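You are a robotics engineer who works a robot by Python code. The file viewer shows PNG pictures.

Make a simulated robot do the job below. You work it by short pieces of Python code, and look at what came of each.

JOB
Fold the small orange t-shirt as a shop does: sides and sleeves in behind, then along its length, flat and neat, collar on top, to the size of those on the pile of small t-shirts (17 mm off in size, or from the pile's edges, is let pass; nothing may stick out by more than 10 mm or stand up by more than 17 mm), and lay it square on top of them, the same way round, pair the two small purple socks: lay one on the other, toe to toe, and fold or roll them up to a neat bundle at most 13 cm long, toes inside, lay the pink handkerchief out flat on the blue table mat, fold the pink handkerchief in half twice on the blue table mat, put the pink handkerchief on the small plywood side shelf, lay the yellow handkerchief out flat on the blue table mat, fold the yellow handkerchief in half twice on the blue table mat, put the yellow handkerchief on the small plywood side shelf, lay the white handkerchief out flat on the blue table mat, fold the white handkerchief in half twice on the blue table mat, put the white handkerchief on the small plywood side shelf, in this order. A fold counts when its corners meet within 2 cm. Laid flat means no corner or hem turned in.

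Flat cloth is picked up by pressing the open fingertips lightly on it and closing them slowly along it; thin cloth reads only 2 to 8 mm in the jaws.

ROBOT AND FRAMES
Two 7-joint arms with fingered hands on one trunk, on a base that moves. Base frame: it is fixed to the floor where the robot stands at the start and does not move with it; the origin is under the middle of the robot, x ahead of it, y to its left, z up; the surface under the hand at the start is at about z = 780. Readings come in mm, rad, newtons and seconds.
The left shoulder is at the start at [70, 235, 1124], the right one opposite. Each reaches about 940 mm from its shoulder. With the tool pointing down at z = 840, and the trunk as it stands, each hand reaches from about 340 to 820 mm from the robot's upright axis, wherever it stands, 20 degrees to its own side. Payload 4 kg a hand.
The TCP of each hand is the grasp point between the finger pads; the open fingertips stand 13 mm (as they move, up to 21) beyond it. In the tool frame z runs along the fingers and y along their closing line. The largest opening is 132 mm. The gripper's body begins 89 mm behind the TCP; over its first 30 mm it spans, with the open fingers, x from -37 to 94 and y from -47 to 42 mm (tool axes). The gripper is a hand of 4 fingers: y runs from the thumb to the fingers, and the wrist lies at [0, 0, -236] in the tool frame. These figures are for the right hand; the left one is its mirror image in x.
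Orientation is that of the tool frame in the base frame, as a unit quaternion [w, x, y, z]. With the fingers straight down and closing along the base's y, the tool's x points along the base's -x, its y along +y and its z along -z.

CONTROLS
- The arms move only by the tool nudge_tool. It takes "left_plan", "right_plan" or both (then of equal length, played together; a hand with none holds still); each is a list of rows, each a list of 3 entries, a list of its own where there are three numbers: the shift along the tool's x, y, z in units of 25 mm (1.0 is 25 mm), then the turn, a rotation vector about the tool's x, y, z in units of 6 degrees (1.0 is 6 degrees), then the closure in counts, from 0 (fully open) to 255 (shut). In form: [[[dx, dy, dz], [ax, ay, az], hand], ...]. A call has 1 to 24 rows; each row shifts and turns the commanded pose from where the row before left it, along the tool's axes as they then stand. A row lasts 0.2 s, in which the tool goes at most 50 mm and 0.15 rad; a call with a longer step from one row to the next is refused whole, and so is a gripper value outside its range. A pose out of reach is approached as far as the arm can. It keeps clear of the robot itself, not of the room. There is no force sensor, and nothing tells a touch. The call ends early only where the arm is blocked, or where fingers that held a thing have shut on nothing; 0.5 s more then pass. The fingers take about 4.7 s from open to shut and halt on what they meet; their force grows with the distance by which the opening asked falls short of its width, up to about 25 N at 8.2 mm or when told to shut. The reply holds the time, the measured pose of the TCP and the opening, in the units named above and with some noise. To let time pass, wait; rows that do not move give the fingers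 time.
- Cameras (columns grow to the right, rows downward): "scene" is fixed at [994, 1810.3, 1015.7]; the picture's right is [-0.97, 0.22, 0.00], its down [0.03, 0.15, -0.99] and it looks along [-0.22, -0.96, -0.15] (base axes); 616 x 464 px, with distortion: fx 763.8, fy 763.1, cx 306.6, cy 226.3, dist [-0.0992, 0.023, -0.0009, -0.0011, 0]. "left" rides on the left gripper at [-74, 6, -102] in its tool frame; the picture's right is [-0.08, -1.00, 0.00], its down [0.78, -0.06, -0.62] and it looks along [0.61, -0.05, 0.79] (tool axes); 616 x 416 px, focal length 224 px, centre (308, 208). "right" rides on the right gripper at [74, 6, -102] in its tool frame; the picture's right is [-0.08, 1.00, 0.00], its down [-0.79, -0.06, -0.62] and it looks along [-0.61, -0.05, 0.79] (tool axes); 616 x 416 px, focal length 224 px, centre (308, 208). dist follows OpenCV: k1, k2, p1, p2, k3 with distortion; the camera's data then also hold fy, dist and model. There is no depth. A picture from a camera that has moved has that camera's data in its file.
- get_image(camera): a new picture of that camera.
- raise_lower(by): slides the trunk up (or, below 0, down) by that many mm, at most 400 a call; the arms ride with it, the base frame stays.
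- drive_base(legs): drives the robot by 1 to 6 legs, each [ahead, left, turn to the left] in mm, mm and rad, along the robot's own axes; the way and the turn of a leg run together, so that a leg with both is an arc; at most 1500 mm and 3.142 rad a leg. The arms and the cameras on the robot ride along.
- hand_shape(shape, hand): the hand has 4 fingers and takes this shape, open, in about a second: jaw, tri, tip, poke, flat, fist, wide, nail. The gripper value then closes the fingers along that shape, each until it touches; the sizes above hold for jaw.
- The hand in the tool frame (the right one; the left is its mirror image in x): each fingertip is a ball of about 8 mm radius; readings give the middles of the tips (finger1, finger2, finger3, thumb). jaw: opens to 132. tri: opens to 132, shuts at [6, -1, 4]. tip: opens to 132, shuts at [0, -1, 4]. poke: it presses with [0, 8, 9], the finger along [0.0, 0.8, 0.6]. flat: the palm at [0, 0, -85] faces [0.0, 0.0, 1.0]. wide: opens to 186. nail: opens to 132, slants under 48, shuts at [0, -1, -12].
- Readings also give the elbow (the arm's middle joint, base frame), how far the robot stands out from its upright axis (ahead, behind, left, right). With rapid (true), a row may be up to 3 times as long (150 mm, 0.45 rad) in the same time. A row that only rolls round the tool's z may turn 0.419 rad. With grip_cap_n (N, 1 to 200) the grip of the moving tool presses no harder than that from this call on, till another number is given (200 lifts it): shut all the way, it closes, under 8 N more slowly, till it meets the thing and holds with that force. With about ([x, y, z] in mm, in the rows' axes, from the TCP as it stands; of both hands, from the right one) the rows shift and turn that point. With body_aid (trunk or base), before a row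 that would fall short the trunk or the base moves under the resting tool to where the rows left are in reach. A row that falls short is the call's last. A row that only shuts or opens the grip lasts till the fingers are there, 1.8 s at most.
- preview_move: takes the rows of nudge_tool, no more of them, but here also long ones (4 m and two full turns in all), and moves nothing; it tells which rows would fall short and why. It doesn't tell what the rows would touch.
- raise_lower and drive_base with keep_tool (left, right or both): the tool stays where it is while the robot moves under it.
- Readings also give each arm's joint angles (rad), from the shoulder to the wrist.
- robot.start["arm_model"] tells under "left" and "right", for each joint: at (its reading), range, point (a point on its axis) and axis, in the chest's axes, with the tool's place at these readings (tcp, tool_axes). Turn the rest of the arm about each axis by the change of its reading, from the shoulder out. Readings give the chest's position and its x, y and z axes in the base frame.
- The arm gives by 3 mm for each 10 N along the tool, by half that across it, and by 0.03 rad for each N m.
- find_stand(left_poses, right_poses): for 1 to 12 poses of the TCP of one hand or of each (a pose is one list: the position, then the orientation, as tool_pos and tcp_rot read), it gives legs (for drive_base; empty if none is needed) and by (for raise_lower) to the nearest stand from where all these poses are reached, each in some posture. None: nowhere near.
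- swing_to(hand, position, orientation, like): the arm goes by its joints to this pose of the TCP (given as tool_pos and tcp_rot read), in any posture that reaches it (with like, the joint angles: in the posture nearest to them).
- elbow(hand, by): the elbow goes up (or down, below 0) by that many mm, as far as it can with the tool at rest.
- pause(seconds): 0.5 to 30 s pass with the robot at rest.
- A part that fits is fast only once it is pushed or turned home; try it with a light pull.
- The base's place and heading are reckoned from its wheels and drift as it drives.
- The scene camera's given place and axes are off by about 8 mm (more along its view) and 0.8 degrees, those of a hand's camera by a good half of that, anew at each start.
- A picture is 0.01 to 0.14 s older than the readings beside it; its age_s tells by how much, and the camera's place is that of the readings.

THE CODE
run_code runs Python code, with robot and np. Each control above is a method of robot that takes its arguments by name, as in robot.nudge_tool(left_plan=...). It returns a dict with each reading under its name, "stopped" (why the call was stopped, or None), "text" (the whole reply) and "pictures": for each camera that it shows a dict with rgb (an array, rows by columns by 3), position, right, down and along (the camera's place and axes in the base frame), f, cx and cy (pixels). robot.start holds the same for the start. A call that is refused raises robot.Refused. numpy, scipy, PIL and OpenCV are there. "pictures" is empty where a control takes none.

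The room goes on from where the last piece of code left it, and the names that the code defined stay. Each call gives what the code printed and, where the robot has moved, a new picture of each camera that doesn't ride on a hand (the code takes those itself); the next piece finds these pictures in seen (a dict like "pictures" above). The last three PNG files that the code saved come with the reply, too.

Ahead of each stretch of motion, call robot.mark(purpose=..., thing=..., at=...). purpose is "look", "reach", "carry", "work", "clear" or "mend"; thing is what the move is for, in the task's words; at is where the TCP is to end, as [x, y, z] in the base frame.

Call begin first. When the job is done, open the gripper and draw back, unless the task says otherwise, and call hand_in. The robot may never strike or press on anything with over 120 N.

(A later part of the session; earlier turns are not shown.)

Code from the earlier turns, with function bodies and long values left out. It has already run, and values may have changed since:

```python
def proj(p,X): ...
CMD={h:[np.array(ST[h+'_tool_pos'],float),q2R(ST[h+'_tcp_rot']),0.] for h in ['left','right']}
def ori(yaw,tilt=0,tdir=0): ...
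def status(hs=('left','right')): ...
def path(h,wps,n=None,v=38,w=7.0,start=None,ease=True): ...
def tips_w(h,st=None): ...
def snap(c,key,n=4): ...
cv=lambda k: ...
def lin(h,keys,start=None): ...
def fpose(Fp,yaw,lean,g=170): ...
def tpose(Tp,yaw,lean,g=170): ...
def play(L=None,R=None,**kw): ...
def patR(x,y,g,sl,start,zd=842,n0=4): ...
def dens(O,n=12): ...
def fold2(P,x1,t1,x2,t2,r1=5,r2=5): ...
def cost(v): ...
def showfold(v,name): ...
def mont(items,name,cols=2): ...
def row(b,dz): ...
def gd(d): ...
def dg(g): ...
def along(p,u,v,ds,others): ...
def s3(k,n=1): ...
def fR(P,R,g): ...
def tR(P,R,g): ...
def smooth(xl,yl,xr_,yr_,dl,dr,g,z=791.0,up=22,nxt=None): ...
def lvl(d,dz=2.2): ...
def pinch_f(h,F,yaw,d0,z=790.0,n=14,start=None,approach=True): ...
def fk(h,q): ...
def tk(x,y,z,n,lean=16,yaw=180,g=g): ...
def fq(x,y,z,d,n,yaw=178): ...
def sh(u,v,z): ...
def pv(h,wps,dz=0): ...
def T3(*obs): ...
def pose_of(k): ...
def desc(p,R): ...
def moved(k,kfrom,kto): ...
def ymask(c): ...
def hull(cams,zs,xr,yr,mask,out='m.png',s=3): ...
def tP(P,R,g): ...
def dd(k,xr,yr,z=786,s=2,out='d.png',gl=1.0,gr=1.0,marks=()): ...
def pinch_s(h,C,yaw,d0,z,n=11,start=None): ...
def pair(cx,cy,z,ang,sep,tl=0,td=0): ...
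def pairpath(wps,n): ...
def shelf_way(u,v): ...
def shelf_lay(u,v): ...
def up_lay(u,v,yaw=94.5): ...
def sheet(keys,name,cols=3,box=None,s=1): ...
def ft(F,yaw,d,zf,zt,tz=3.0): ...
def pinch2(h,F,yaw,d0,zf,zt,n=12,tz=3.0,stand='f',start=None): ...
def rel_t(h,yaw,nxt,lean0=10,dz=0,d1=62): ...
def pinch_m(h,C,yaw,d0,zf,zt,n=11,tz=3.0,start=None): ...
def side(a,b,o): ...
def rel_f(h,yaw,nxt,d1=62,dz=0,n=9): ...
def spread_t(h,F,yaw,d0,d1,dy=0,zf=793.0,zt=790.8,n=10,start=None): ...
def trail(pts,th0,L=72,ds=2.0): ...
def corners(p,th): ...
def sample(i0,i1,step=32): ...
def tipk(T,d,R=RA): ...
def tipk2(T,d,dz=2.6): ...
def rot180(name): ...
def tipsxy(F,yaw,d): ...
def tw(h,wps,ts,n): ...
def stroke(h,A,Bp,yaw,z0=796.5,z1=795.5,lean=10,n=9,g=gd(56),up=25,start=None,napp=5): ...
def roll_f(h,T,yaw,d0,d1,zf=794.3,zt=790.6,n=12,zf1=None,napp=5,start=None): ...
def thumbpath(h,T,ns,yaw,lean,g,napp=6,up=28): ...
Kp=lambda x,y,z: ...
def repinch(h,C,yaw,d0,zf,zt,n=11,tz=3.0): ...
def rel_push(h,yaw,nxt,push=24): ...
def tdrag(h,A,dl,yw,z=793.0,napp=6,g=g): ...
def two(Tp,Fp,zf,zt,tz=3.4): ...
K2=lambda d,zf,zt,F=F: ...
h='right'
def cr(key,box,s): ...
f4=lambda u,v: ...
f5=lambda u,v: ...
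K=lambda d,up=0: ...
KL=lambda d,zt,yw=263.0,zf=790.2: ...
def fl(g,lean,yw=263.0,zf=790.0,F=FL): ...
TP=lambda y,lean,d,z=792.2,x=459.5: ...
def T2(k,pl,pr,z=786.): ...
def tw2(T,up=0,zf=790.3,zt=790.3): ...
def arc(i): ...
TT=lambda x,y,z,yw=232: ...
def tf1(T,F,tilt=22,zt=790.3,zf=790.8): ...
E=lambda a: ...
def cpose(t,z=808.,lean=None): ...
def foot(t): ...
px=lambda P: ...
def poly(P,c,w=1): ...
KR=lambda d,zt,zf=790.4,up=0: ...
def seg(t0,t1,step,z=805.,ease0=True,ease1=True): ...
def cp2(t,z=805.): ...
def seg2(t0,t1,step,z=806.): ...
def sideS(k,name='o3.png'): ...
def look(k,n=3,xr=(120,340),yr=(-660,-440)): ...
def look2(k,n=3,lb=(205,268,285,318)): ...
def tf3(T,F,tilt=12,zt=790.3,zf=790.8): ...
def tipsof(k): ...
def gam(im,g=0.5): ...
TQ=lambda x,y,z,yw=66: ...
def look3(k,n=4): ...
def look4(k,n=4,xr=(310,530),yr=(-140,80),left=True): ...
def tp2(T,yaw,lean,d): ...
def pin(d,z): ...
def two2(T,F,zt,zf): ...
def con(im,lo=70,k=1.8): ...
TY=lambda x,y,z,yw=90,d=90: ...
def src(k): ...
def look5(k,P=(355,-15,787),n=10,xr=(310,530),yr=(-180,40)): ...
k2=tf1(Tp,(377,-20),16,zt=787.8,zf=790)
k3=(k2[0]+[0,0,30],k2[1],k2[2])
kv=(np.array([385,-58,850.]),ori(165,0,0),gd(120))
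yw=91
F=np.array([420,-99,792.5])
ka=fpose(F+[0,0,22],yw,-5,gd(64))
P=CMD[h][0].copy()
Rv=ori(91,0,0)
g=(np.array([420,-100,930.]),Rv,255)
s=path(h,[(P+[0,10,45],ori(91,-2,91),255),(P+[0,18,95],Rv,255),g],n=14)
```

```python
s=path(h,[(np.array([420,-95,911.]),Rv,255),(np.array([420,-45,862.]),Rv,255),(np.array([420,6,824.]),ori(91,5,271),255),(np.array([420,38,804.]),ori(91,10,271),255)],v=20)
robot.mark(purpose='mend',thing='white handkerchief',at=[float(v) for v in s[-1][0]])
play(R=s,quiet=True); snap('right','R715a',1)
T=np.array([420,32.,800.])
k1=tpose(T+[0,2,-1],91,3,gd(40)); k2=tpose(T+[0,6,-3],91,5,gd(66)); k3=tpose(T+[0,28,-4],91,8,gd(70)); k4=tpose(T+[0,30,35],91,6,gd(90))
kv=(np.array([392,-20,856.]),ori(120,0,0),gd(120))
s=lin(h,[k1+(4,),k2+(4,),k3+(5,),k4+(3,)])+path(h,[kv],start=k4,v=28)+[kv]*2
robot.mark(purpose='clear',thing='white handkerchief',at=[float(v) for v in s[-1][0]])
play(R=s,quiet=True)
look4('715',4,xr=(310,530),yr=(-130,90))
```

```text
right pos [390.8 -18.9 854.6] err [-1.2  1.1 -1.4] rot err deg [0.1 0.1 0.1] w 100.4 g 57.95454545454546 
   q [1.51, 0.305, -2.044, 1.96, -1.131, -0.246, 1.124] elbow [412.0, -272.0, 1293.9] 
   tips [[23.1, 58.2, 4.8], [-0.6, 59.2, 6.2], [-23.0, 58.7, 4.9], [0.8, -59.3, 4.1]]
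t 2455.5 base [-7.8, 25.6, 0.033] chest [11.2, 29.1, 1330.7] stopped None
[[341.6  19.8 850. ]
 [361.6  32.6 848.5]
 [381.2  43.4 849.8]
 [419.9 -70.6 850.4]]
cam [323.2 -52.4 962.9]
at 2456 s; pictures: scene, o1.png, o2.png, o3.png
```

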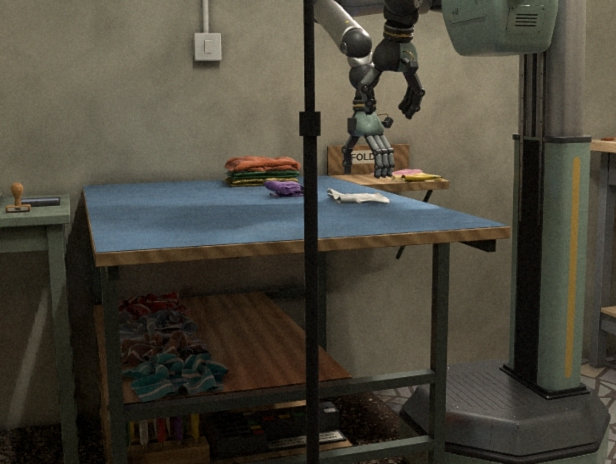

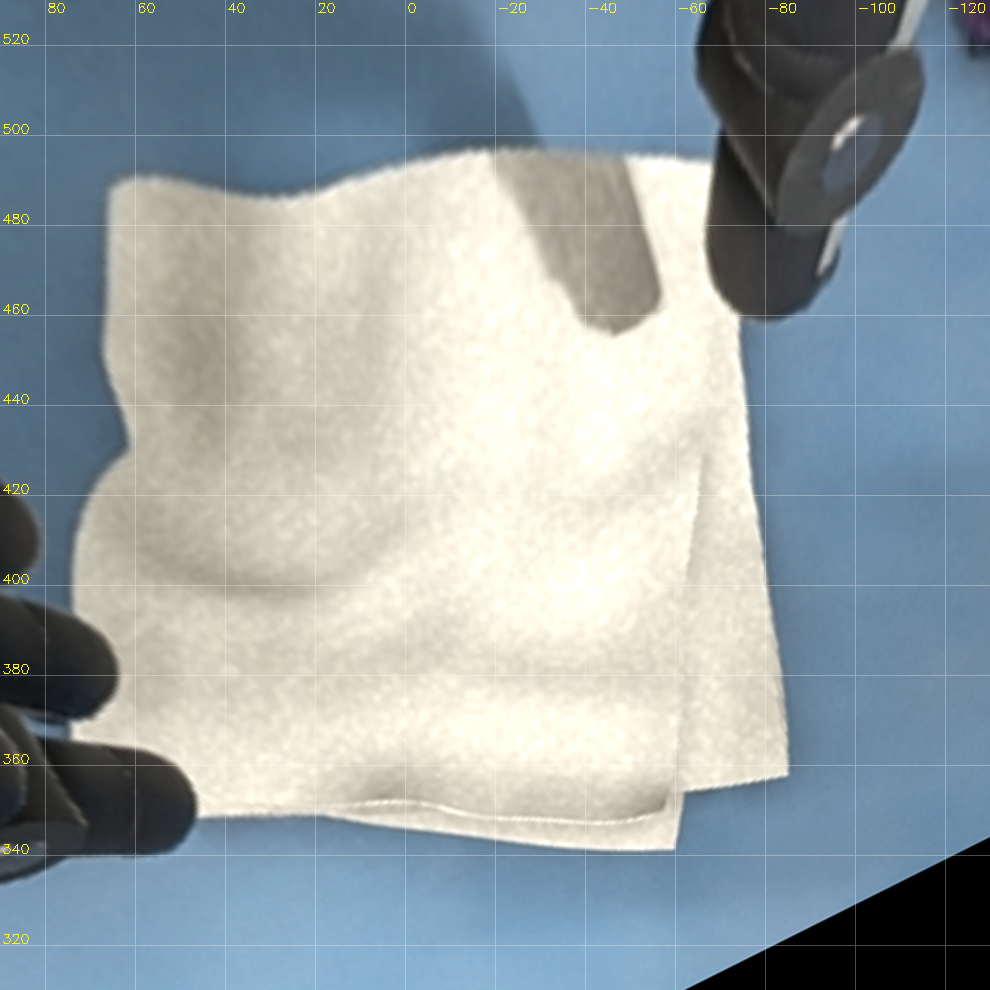

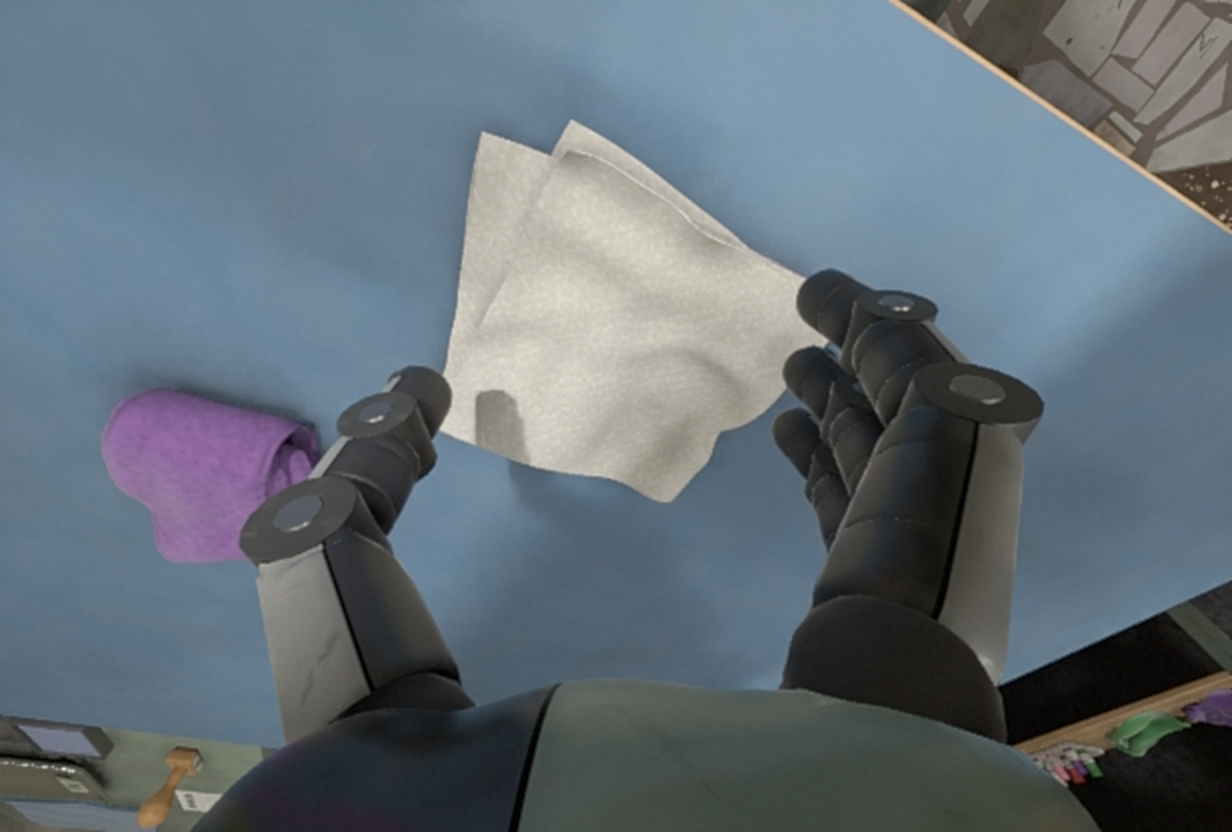

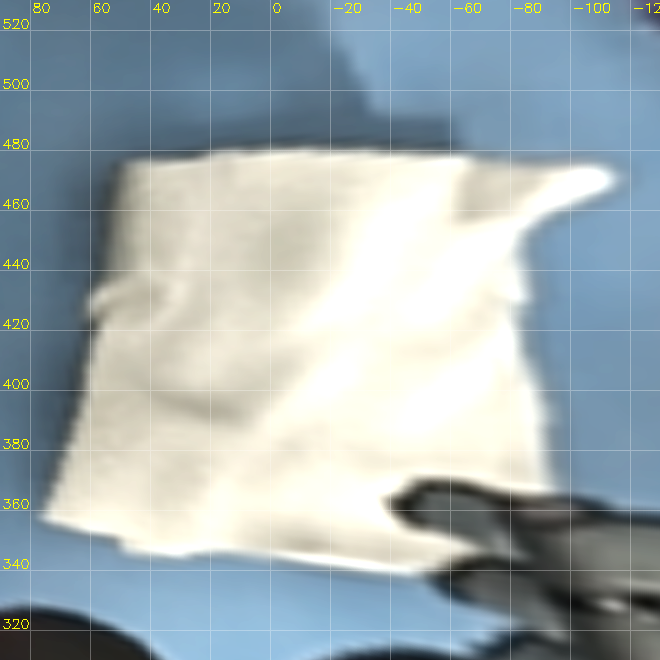

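```python
PV=np.array([478,56.])
def rotp(p,a):
    a=np.radians(a); d=np.array(p[:2])-PV; return PV+np.array([d[0]*np.cos(a)-d[1]*np.sin(a),d[0]*np.sin(a)+d[1]*np.cos(a)])
fr=lambda a,z: fpose((*rotp((366,8),a),z),182+a,10,gd(100))
kh=fr(0,818)
kv=(np.array([385,-25,850.]),ori(150,0,0),gd(120))
s=path(h,[kh],v=28,w=8)+lin(h,[kh+(1,),fr(0,790.3)+(5,),fr(0,790.3)+(1,),fr(-5,790.3)+(3,),fr(-10,790.3)+(3,),fr(-14,790.3)+(3,),fr(-14,790.3)+(1,),fr(-14,820)+(3,),kv+(4,),kv+(2,)],start=kh)
robot.mark(purpose='mend',thing='white handkerchief',at=[float(v) for v in fr(-14,790.3)[0]])
play(R=s,quiet=True)
look5('716',P=(345,-55,787),xr=(290,510),yr=(-110,110))
```

```text
right pos [384.1 -23.7 847.5] err [-0.9  1.3 -2.5] rot err deg [-0.   0.3  0.3] w 100.1 g 57.95454545454546 
   q [1.492, 0.318, -2.053, 1.972, -1.124, -0.271, 0.595] elbow [411.0, -275.9, 1288.1] 
   tips [[22.7, 58.0, 5.4], [0.3, 59.7, 4.5], [-23.2, 59.3, 5.7], [0.5, -59.4, 4.1]]
t 2464.3 base [-7.8, 25.6, 0.033] chest [11.1, 29.4, 1330.8] stopped None
cam [342.3 -86.4 955.7]
at 2464 s; pictures: scene, o1.png, o2.png, o3.png
```

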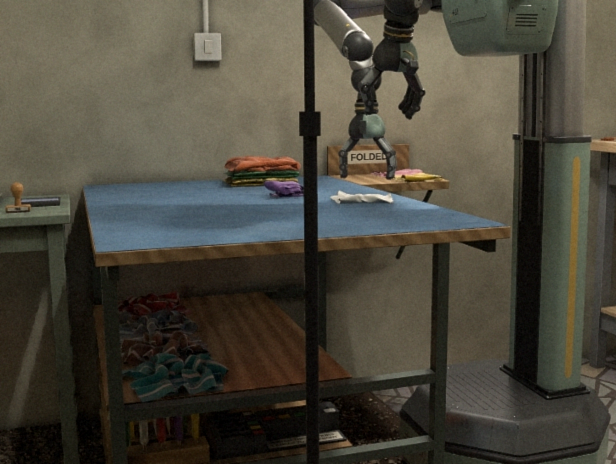

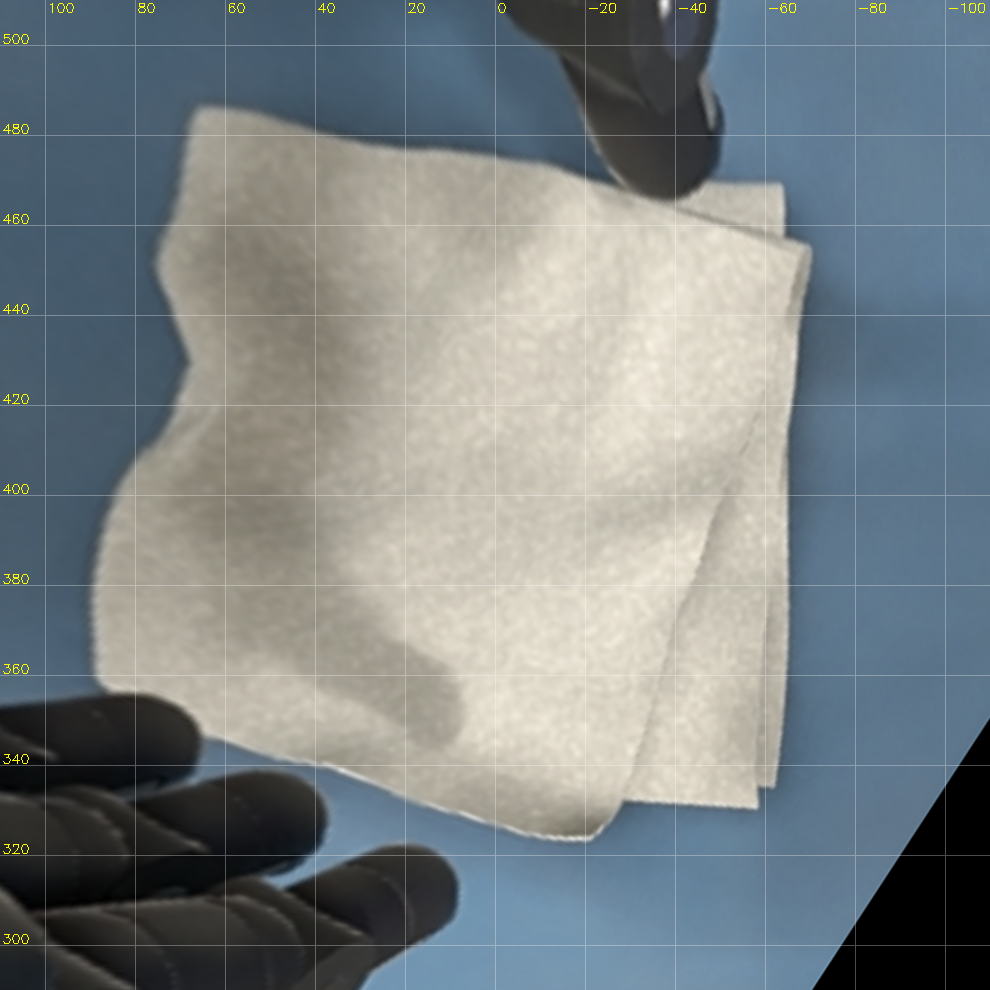

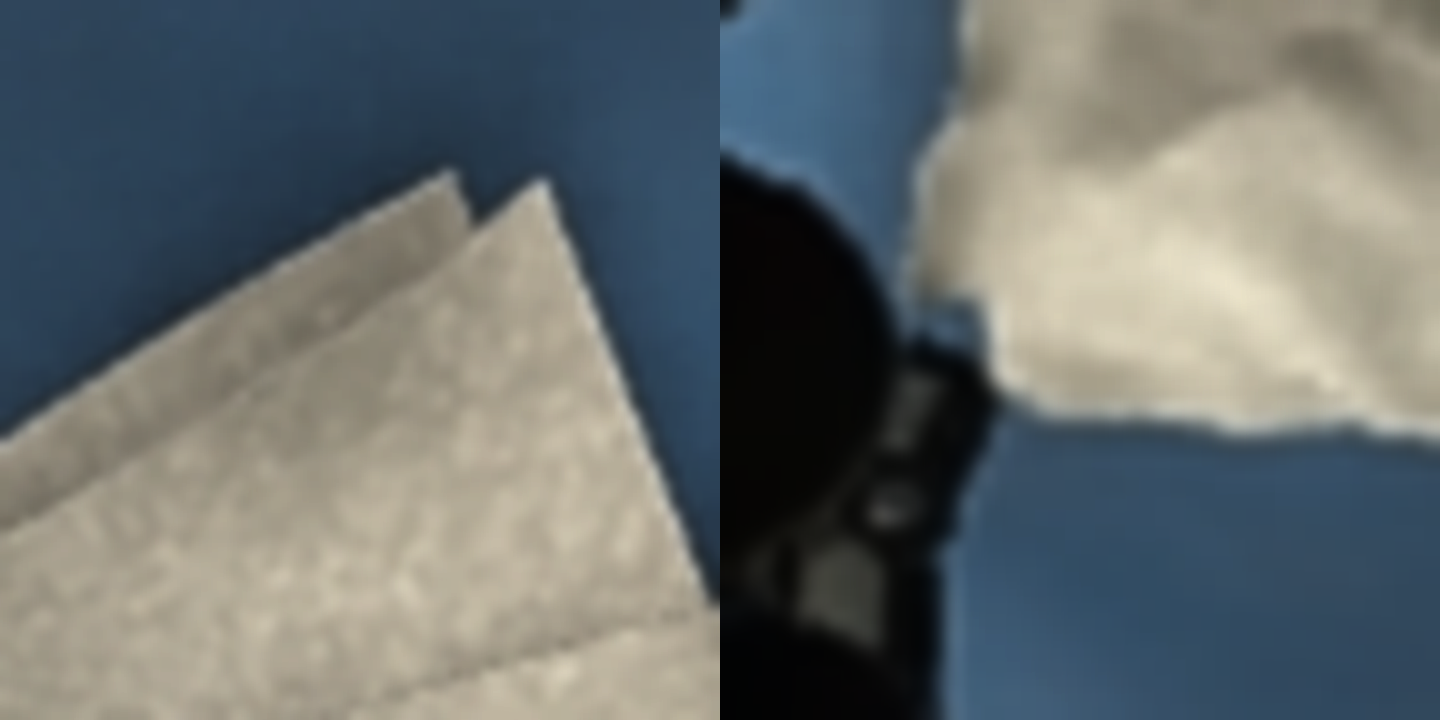

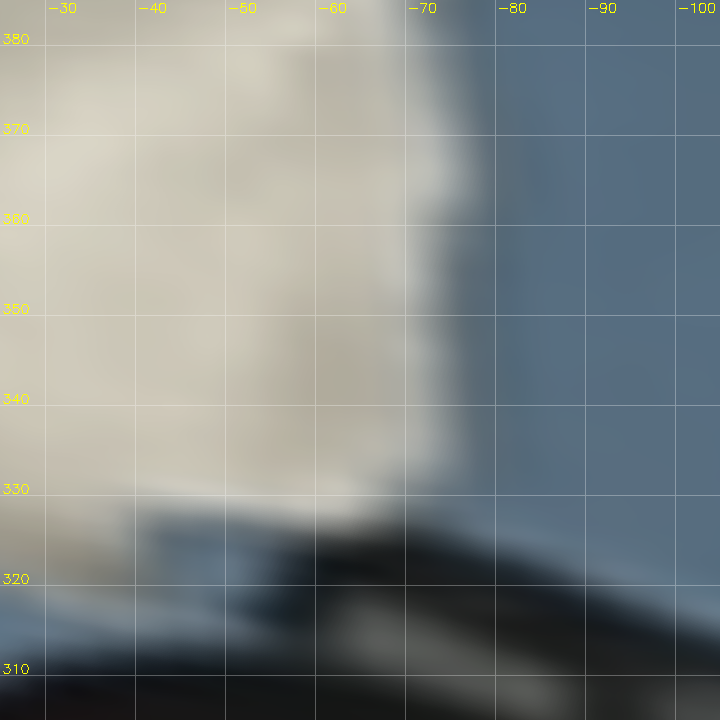

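```python
yw=168; T=np.array([346,-10,795.5])
kh=tpose(T+[0,0,22],yw,4,gd(48)); k1=tpose(T,yw,4,gd(48))
s=path(h,[kh],v=24,w=6)+[kh]*3+lin(h,[k1+(4,),k1+(2,)],start=kh)
robot.mark(purpose='mend',thing='white handkerchief',at=[float(v) for v in k1[0]])
play(R=s,quiet=True); print(tips_w(h))
def look6(k,n=6):
    status(('right',)); print(tips_w(h)); s3(k,n)
    gam(cr('R'+k,(170,30,470,260),4),1.0).save('o1.png'); cr('S'+k,(350,165,410,215),16).save('o2.png')
    u,v=proj(cv('L'+k),CMD[h][0]); u=int(u);v=int(v); gam(cr('L'+k,(u-40,v-40,u+40,v+30),11),1.3).rotate(180).save('o3.png')
look6('717')
```

```text
[[293.8 -23.  795.5]
 [297.8  -0.6 795.4]
 [301.8  21.8 795.8]
 [344.   -9.8 794.4]]
right pos [320.9  -4.8 799.1] err [-1.3  0.1 -1.9] rot err deg [-0.1  0.1 -0. ] w 30.8 g 197.04545454545453 
   q [1.374, 0.234, -2.121, 1.948, -1.049, -0.333, 0.333] elbow [407.0, -249.2, 1245.8] 
   tips [[23.4, 22.4, 5.2], [0.7, 23.1, 5.4], [-22.1, 23.9, 5.0], [0.1, -23.9, 3.0]]
t 2467.1 base [-7.7, 25.6, 0.033] chest [10.9, 29.4, 1330.8] stopped None
[[293.8 -23.  795.5]
 [297.8  -0.6 795.4]
 [301.8  21.8 795.8]
 [344.   -9.8 794.4]]
at 2467 s; pictures: scene, o1.png, o2.png, o3.png
```

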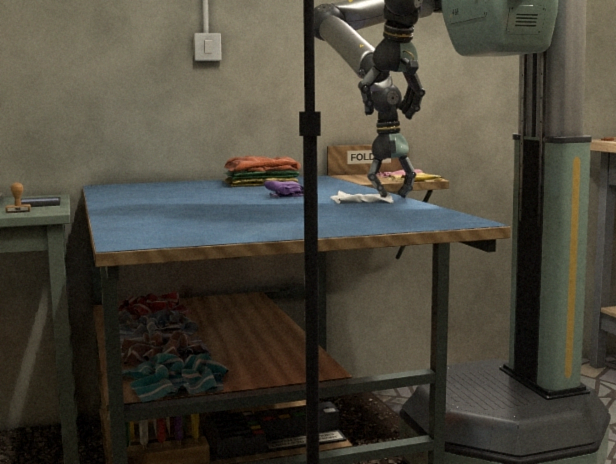

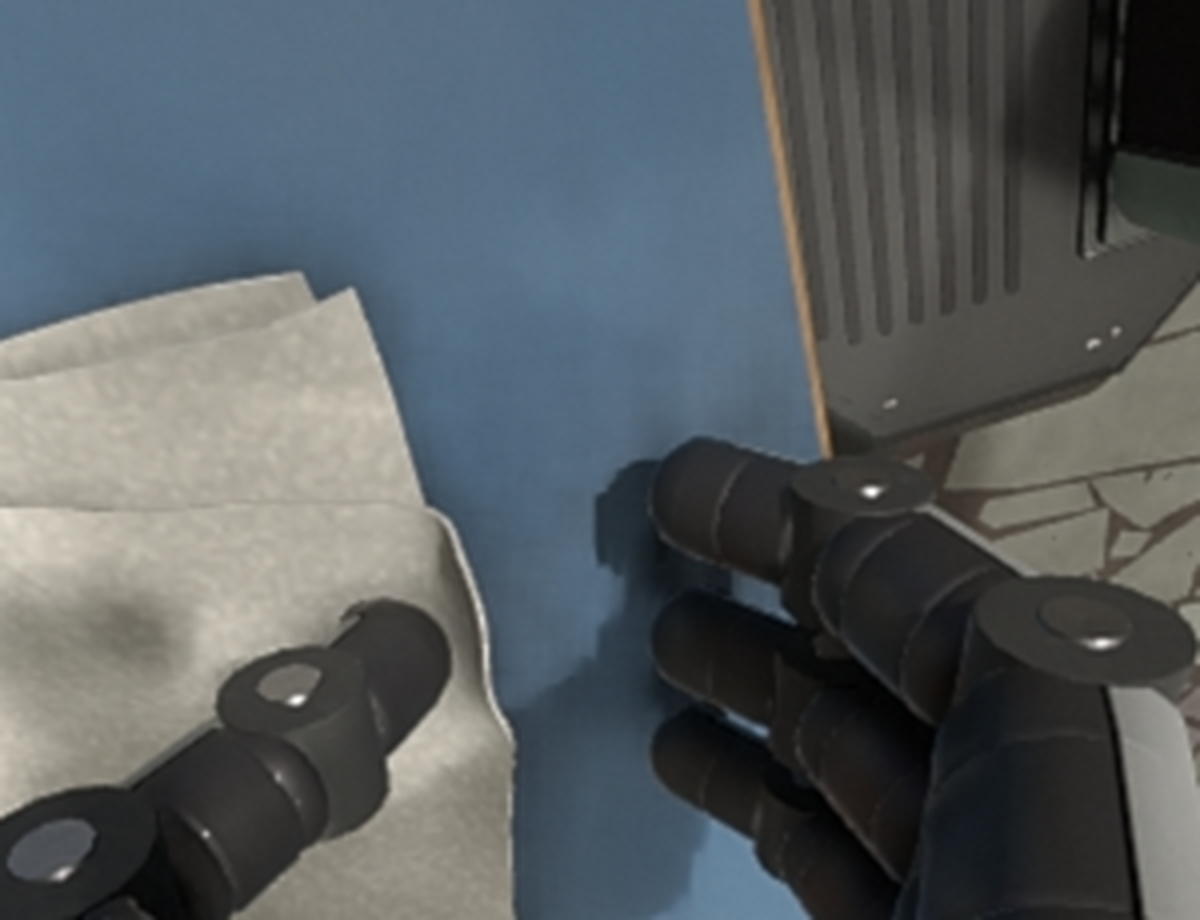

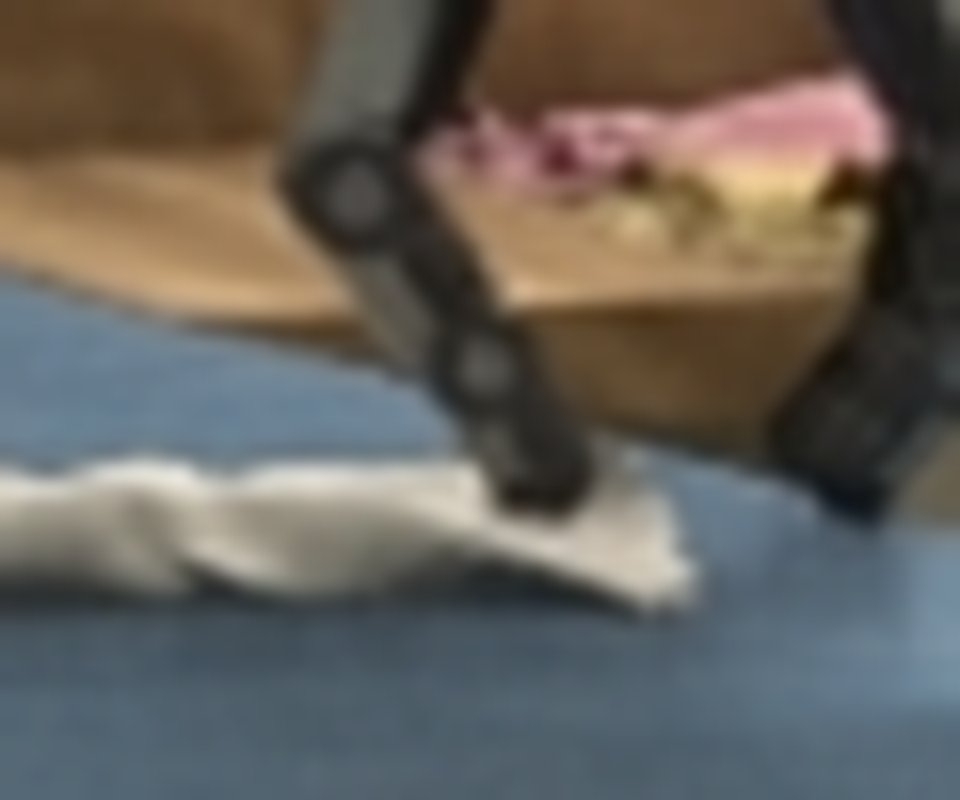

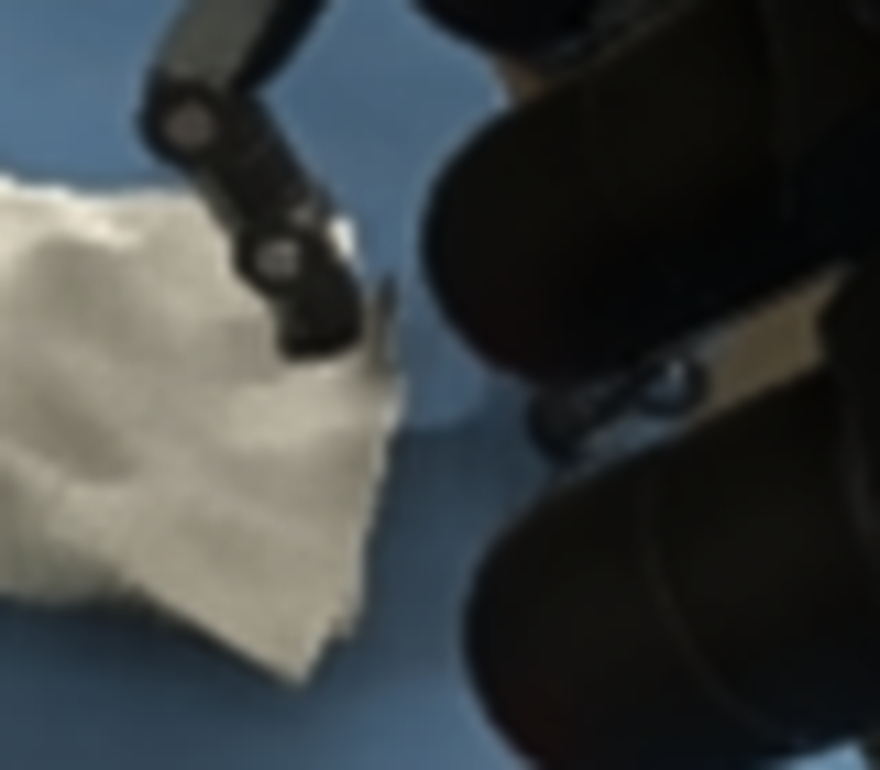

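```python
T=np.array([346,-10,796.])
s=lin(h,[tpose(T,yw,5,gd(38))+(3,),tpose(T,yw,8,gd(26))+(4,),tpose(T+[0,0,0.5],yw,8,255)+(4,)]); s+=[s[-1]]*3
robot.mark(purpose='mend',thing='white handkerchief',at=[float(v) for v in s[-1][0]])
play(R=s,quiet=True)
P=CMD[h][0].copy(); play(R=lin(h,[(P+[1,-1,8],CMD[h][1],255,3)]),quiet=True)
look6('718')
```

```text
right pos [336.9  -7.9 807.5] err [-1.2  1.2 -2.1] rot err deg [-0.  -0.2  0.2] w 0.0 g 255.0 
   q [1.405, 0.271, -2.107, 1.902, -1.026, -0.215, 0.25] elbow [408.1, -260.9, 1258.8] 
   tips [[23.1, -5.5, 2.9], [0.3, 9.0, 7.8], [-22.8, -5.6, 2.0], [0.3, -3.4, 2.8]]
t 2471.5 base [-7.8, 25.6, 0.033] chest [10.9, 29.4, 1332.1] stopped None
[[337.1 -31.5 803.9]
 [327.1  -6.2 801. ]
 [346.7  13.3 804.8]
 [339.8  -8.8 804.3]]
at 2472 s; pictures: scene, o1.png, o2.png, o3.png
```

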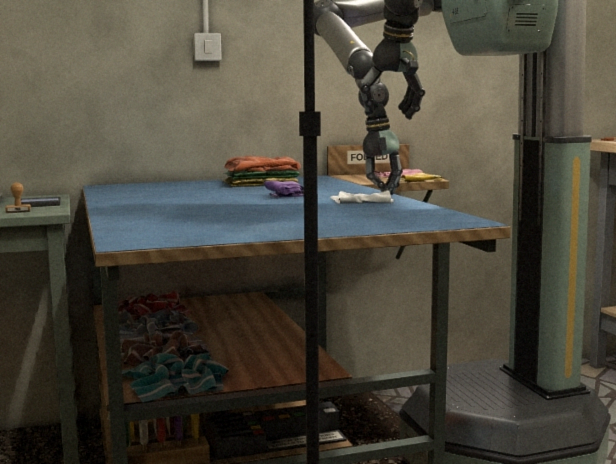

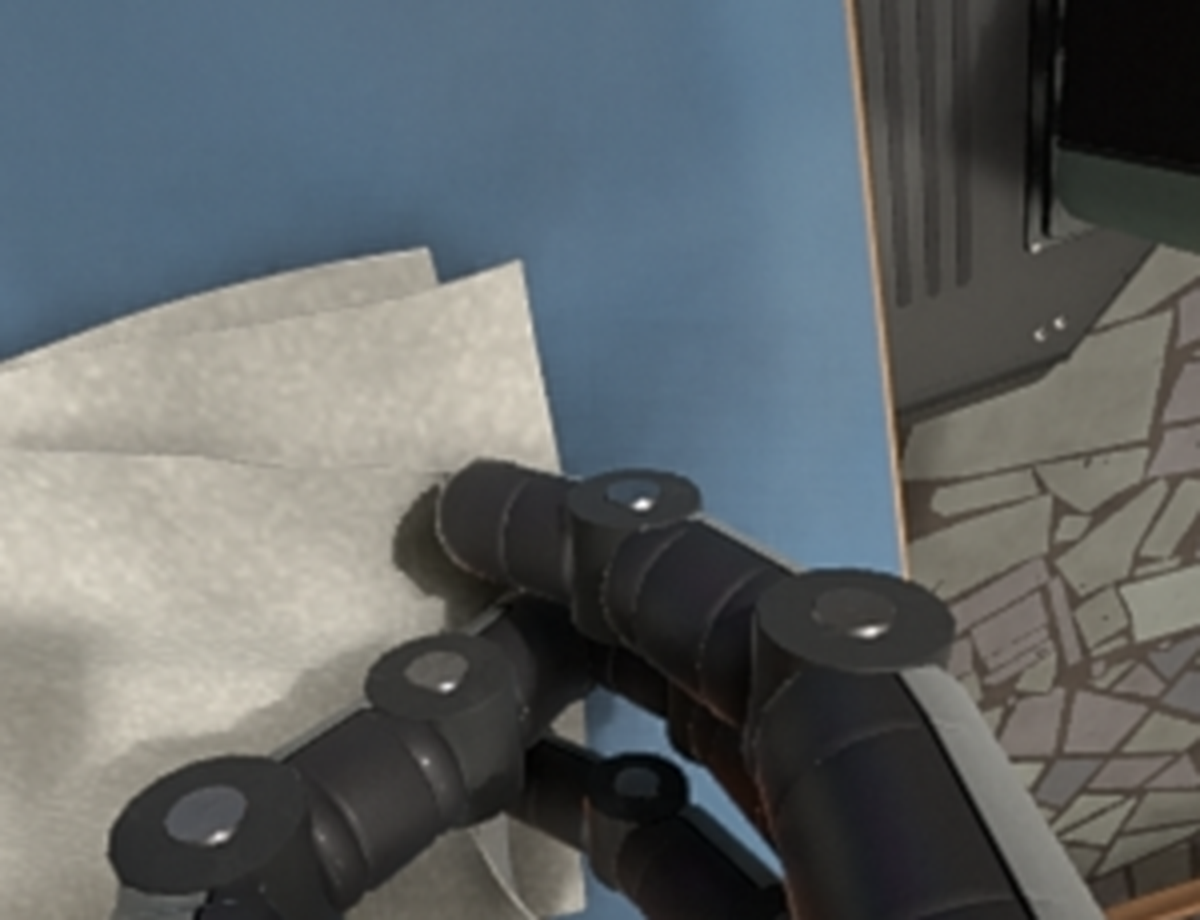

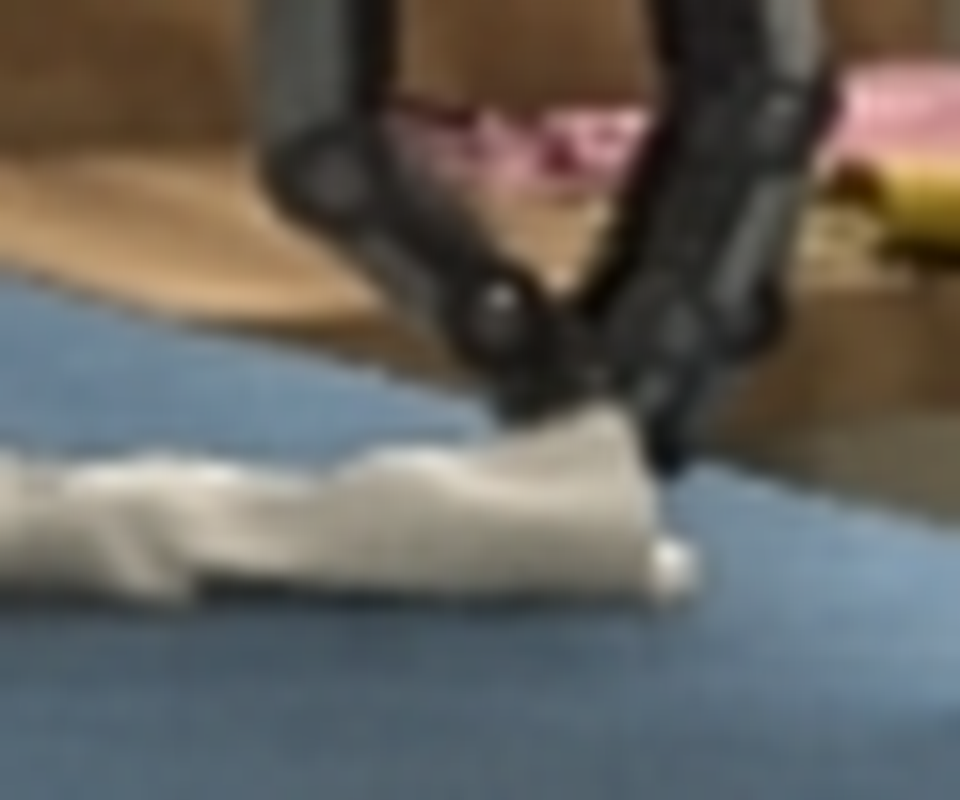

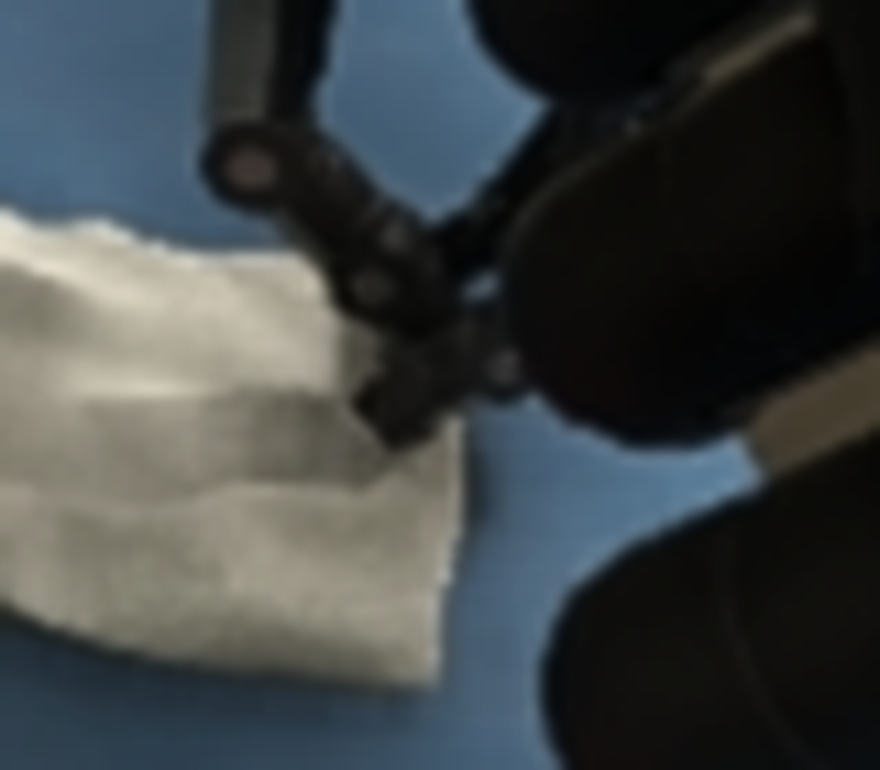

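```python
P=CMD[h][0].copy(); k=(P+[10,-28,0],ori(178,8,178),255)
robot.mark(purpose='mend',thing='white handkerchief',at=[float(v) for v in k[0]])
play(R=lin(h,[k+(7,),k+(1,)]),quiet=True)
look6('719')
```

```text
right pos [346.7 -37.  807.9] err [-1.4  0.1 -1.7] rot err deg [-0.2  0.   0.1] w 0.0 g 255.0 
   q [1.44, 0.316, -2.147, 1.913, -1.014, -0.188, 0.04] elbow [406.9, -278.1, 1270.1] 
   tips [[23.1, -5.5, 2.9], [0.3, 9.0, 7.8], [-22.8, -5.6, 2.0], [0.3, -3.4, 2.8]]
t 2473.2 base [-7.8, 25.6, 0.033] chest [10.9, 29.2, 1332.1] stopped None
[[351.  -60.3 804.3]
 [336.7 -37.  801.4]
 [352.7 -14.4 805.1]
 [349.7 -37.4 804.7]]
at 2473 s; pictures: scene, o1.png, o2.png, o3.png
```

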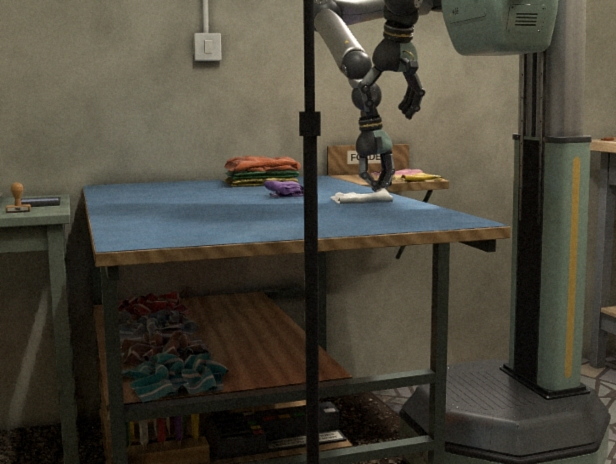

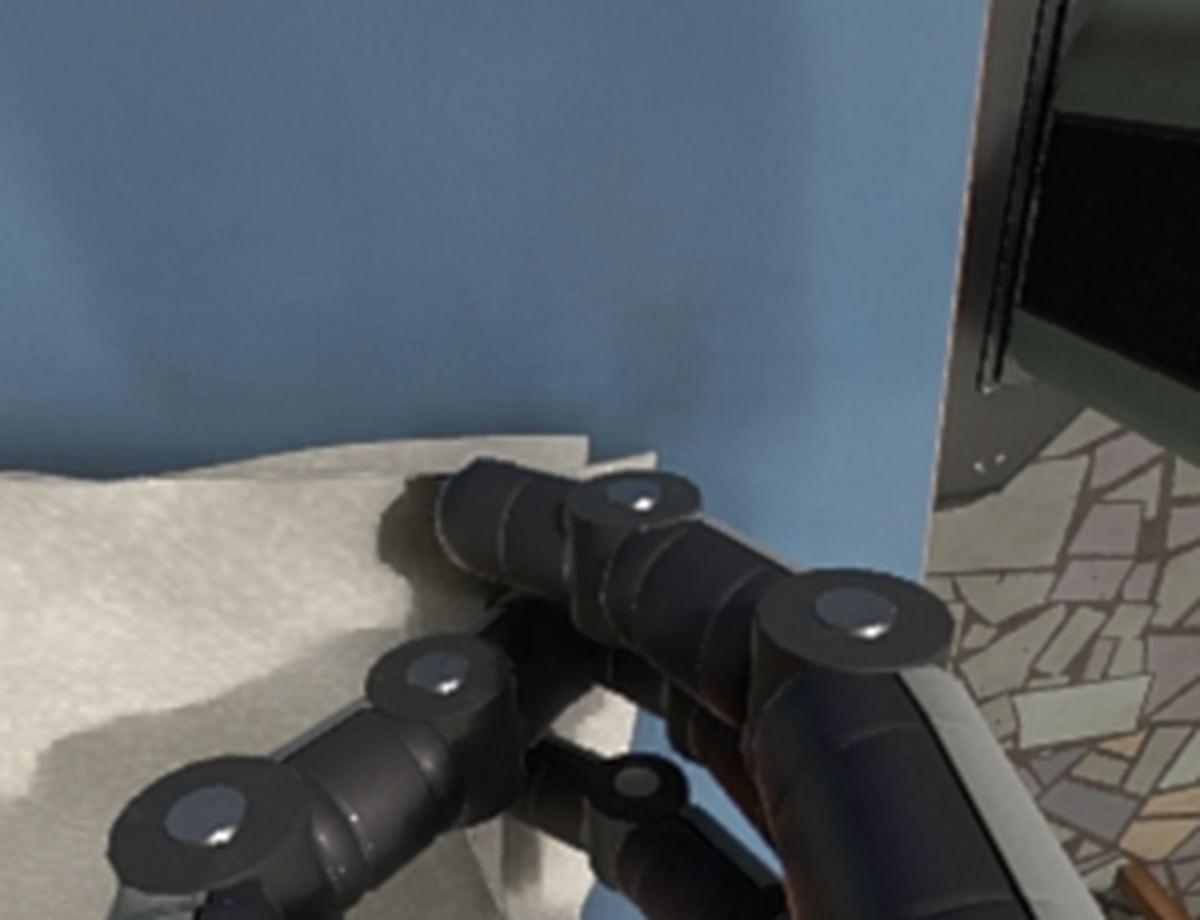

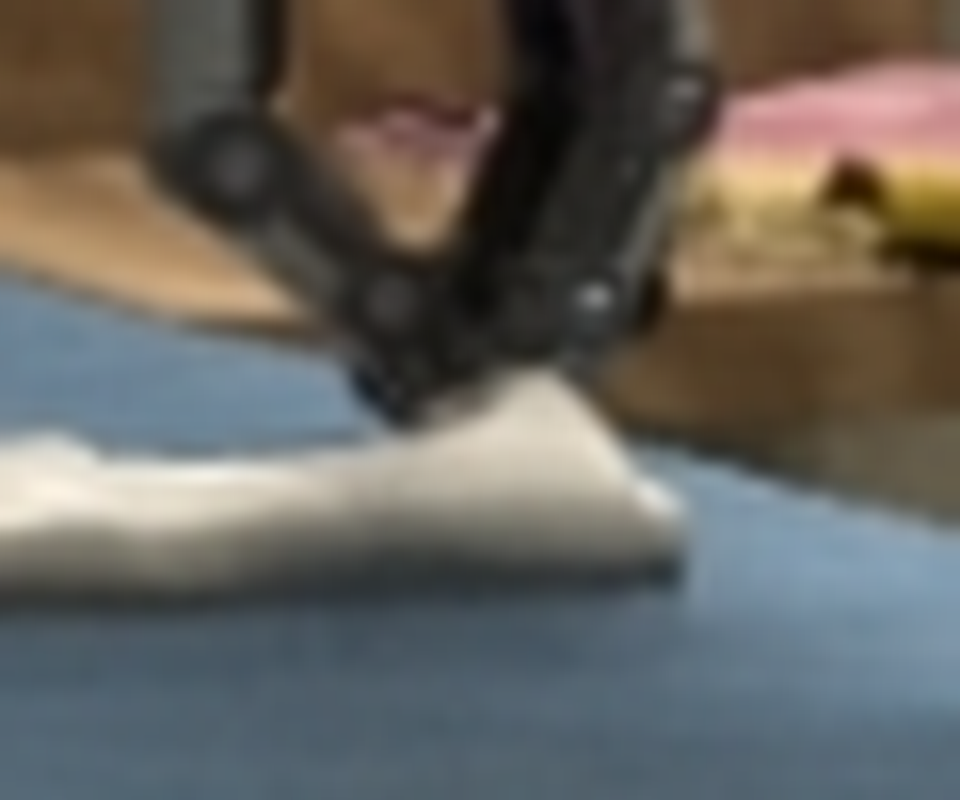

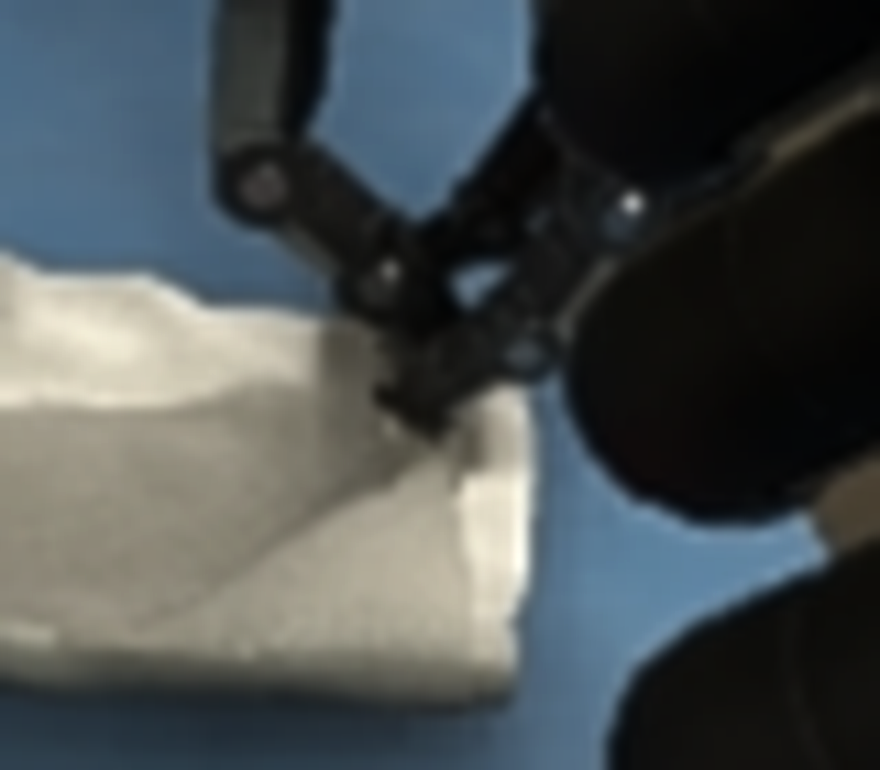

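```python
yw=178; T=np.array([352,-39,797.])
k0=tpose(T,yw,8,255); k1=tpose(T,yw,8,gd(50)); k2=tpose(T+[-20,0,-0.5],yw,10,gd(54)); k3=tpose(T+[-26,0,25],yw,10,gd(60))
kv=(np.array([375,-15,850.]),ori(140,0,0),gd(120))
s=lin(h,[k0+(3,),k1+(6,),k1+(1,),k2+(5,),k3+(3,),kv+(6,),kv+(2,)])
robot.mark(purpose='clear',thing='white handkerchief',at=[float(v) for v in kv[0]])
play(R=s,quiet=True)
look5('720',P=(340,-55,787),xr=(290,510),yr=(-110,110))
```

```text
right pos [374.  -13.7 847.3] err [-1.   1.3 -2.7] rot err deg [-0.1 -0.   0.1] w 101.5 g 57.95454545454546 
   q [1.47, 0.29, -2.037, 1.976, -1.147, -0.295, 0.81] elbow [410.8, -265.9, 1283.1] 
   tips [[22.7, 58.8, 4.4], [-0.3, 59.1, 5.9], [-23.5, 58.5, 5.6], [0.3, -60.0, 3.9]]
t 2479.5 base [-7.8, 25.6, 0.033] chest [10.9, 29.3, 1332.5] stopped None
cam [321.4 -68.3 955.4]
at 2480 s; pictures: scene, o1.png, o2.png, o3.png
```

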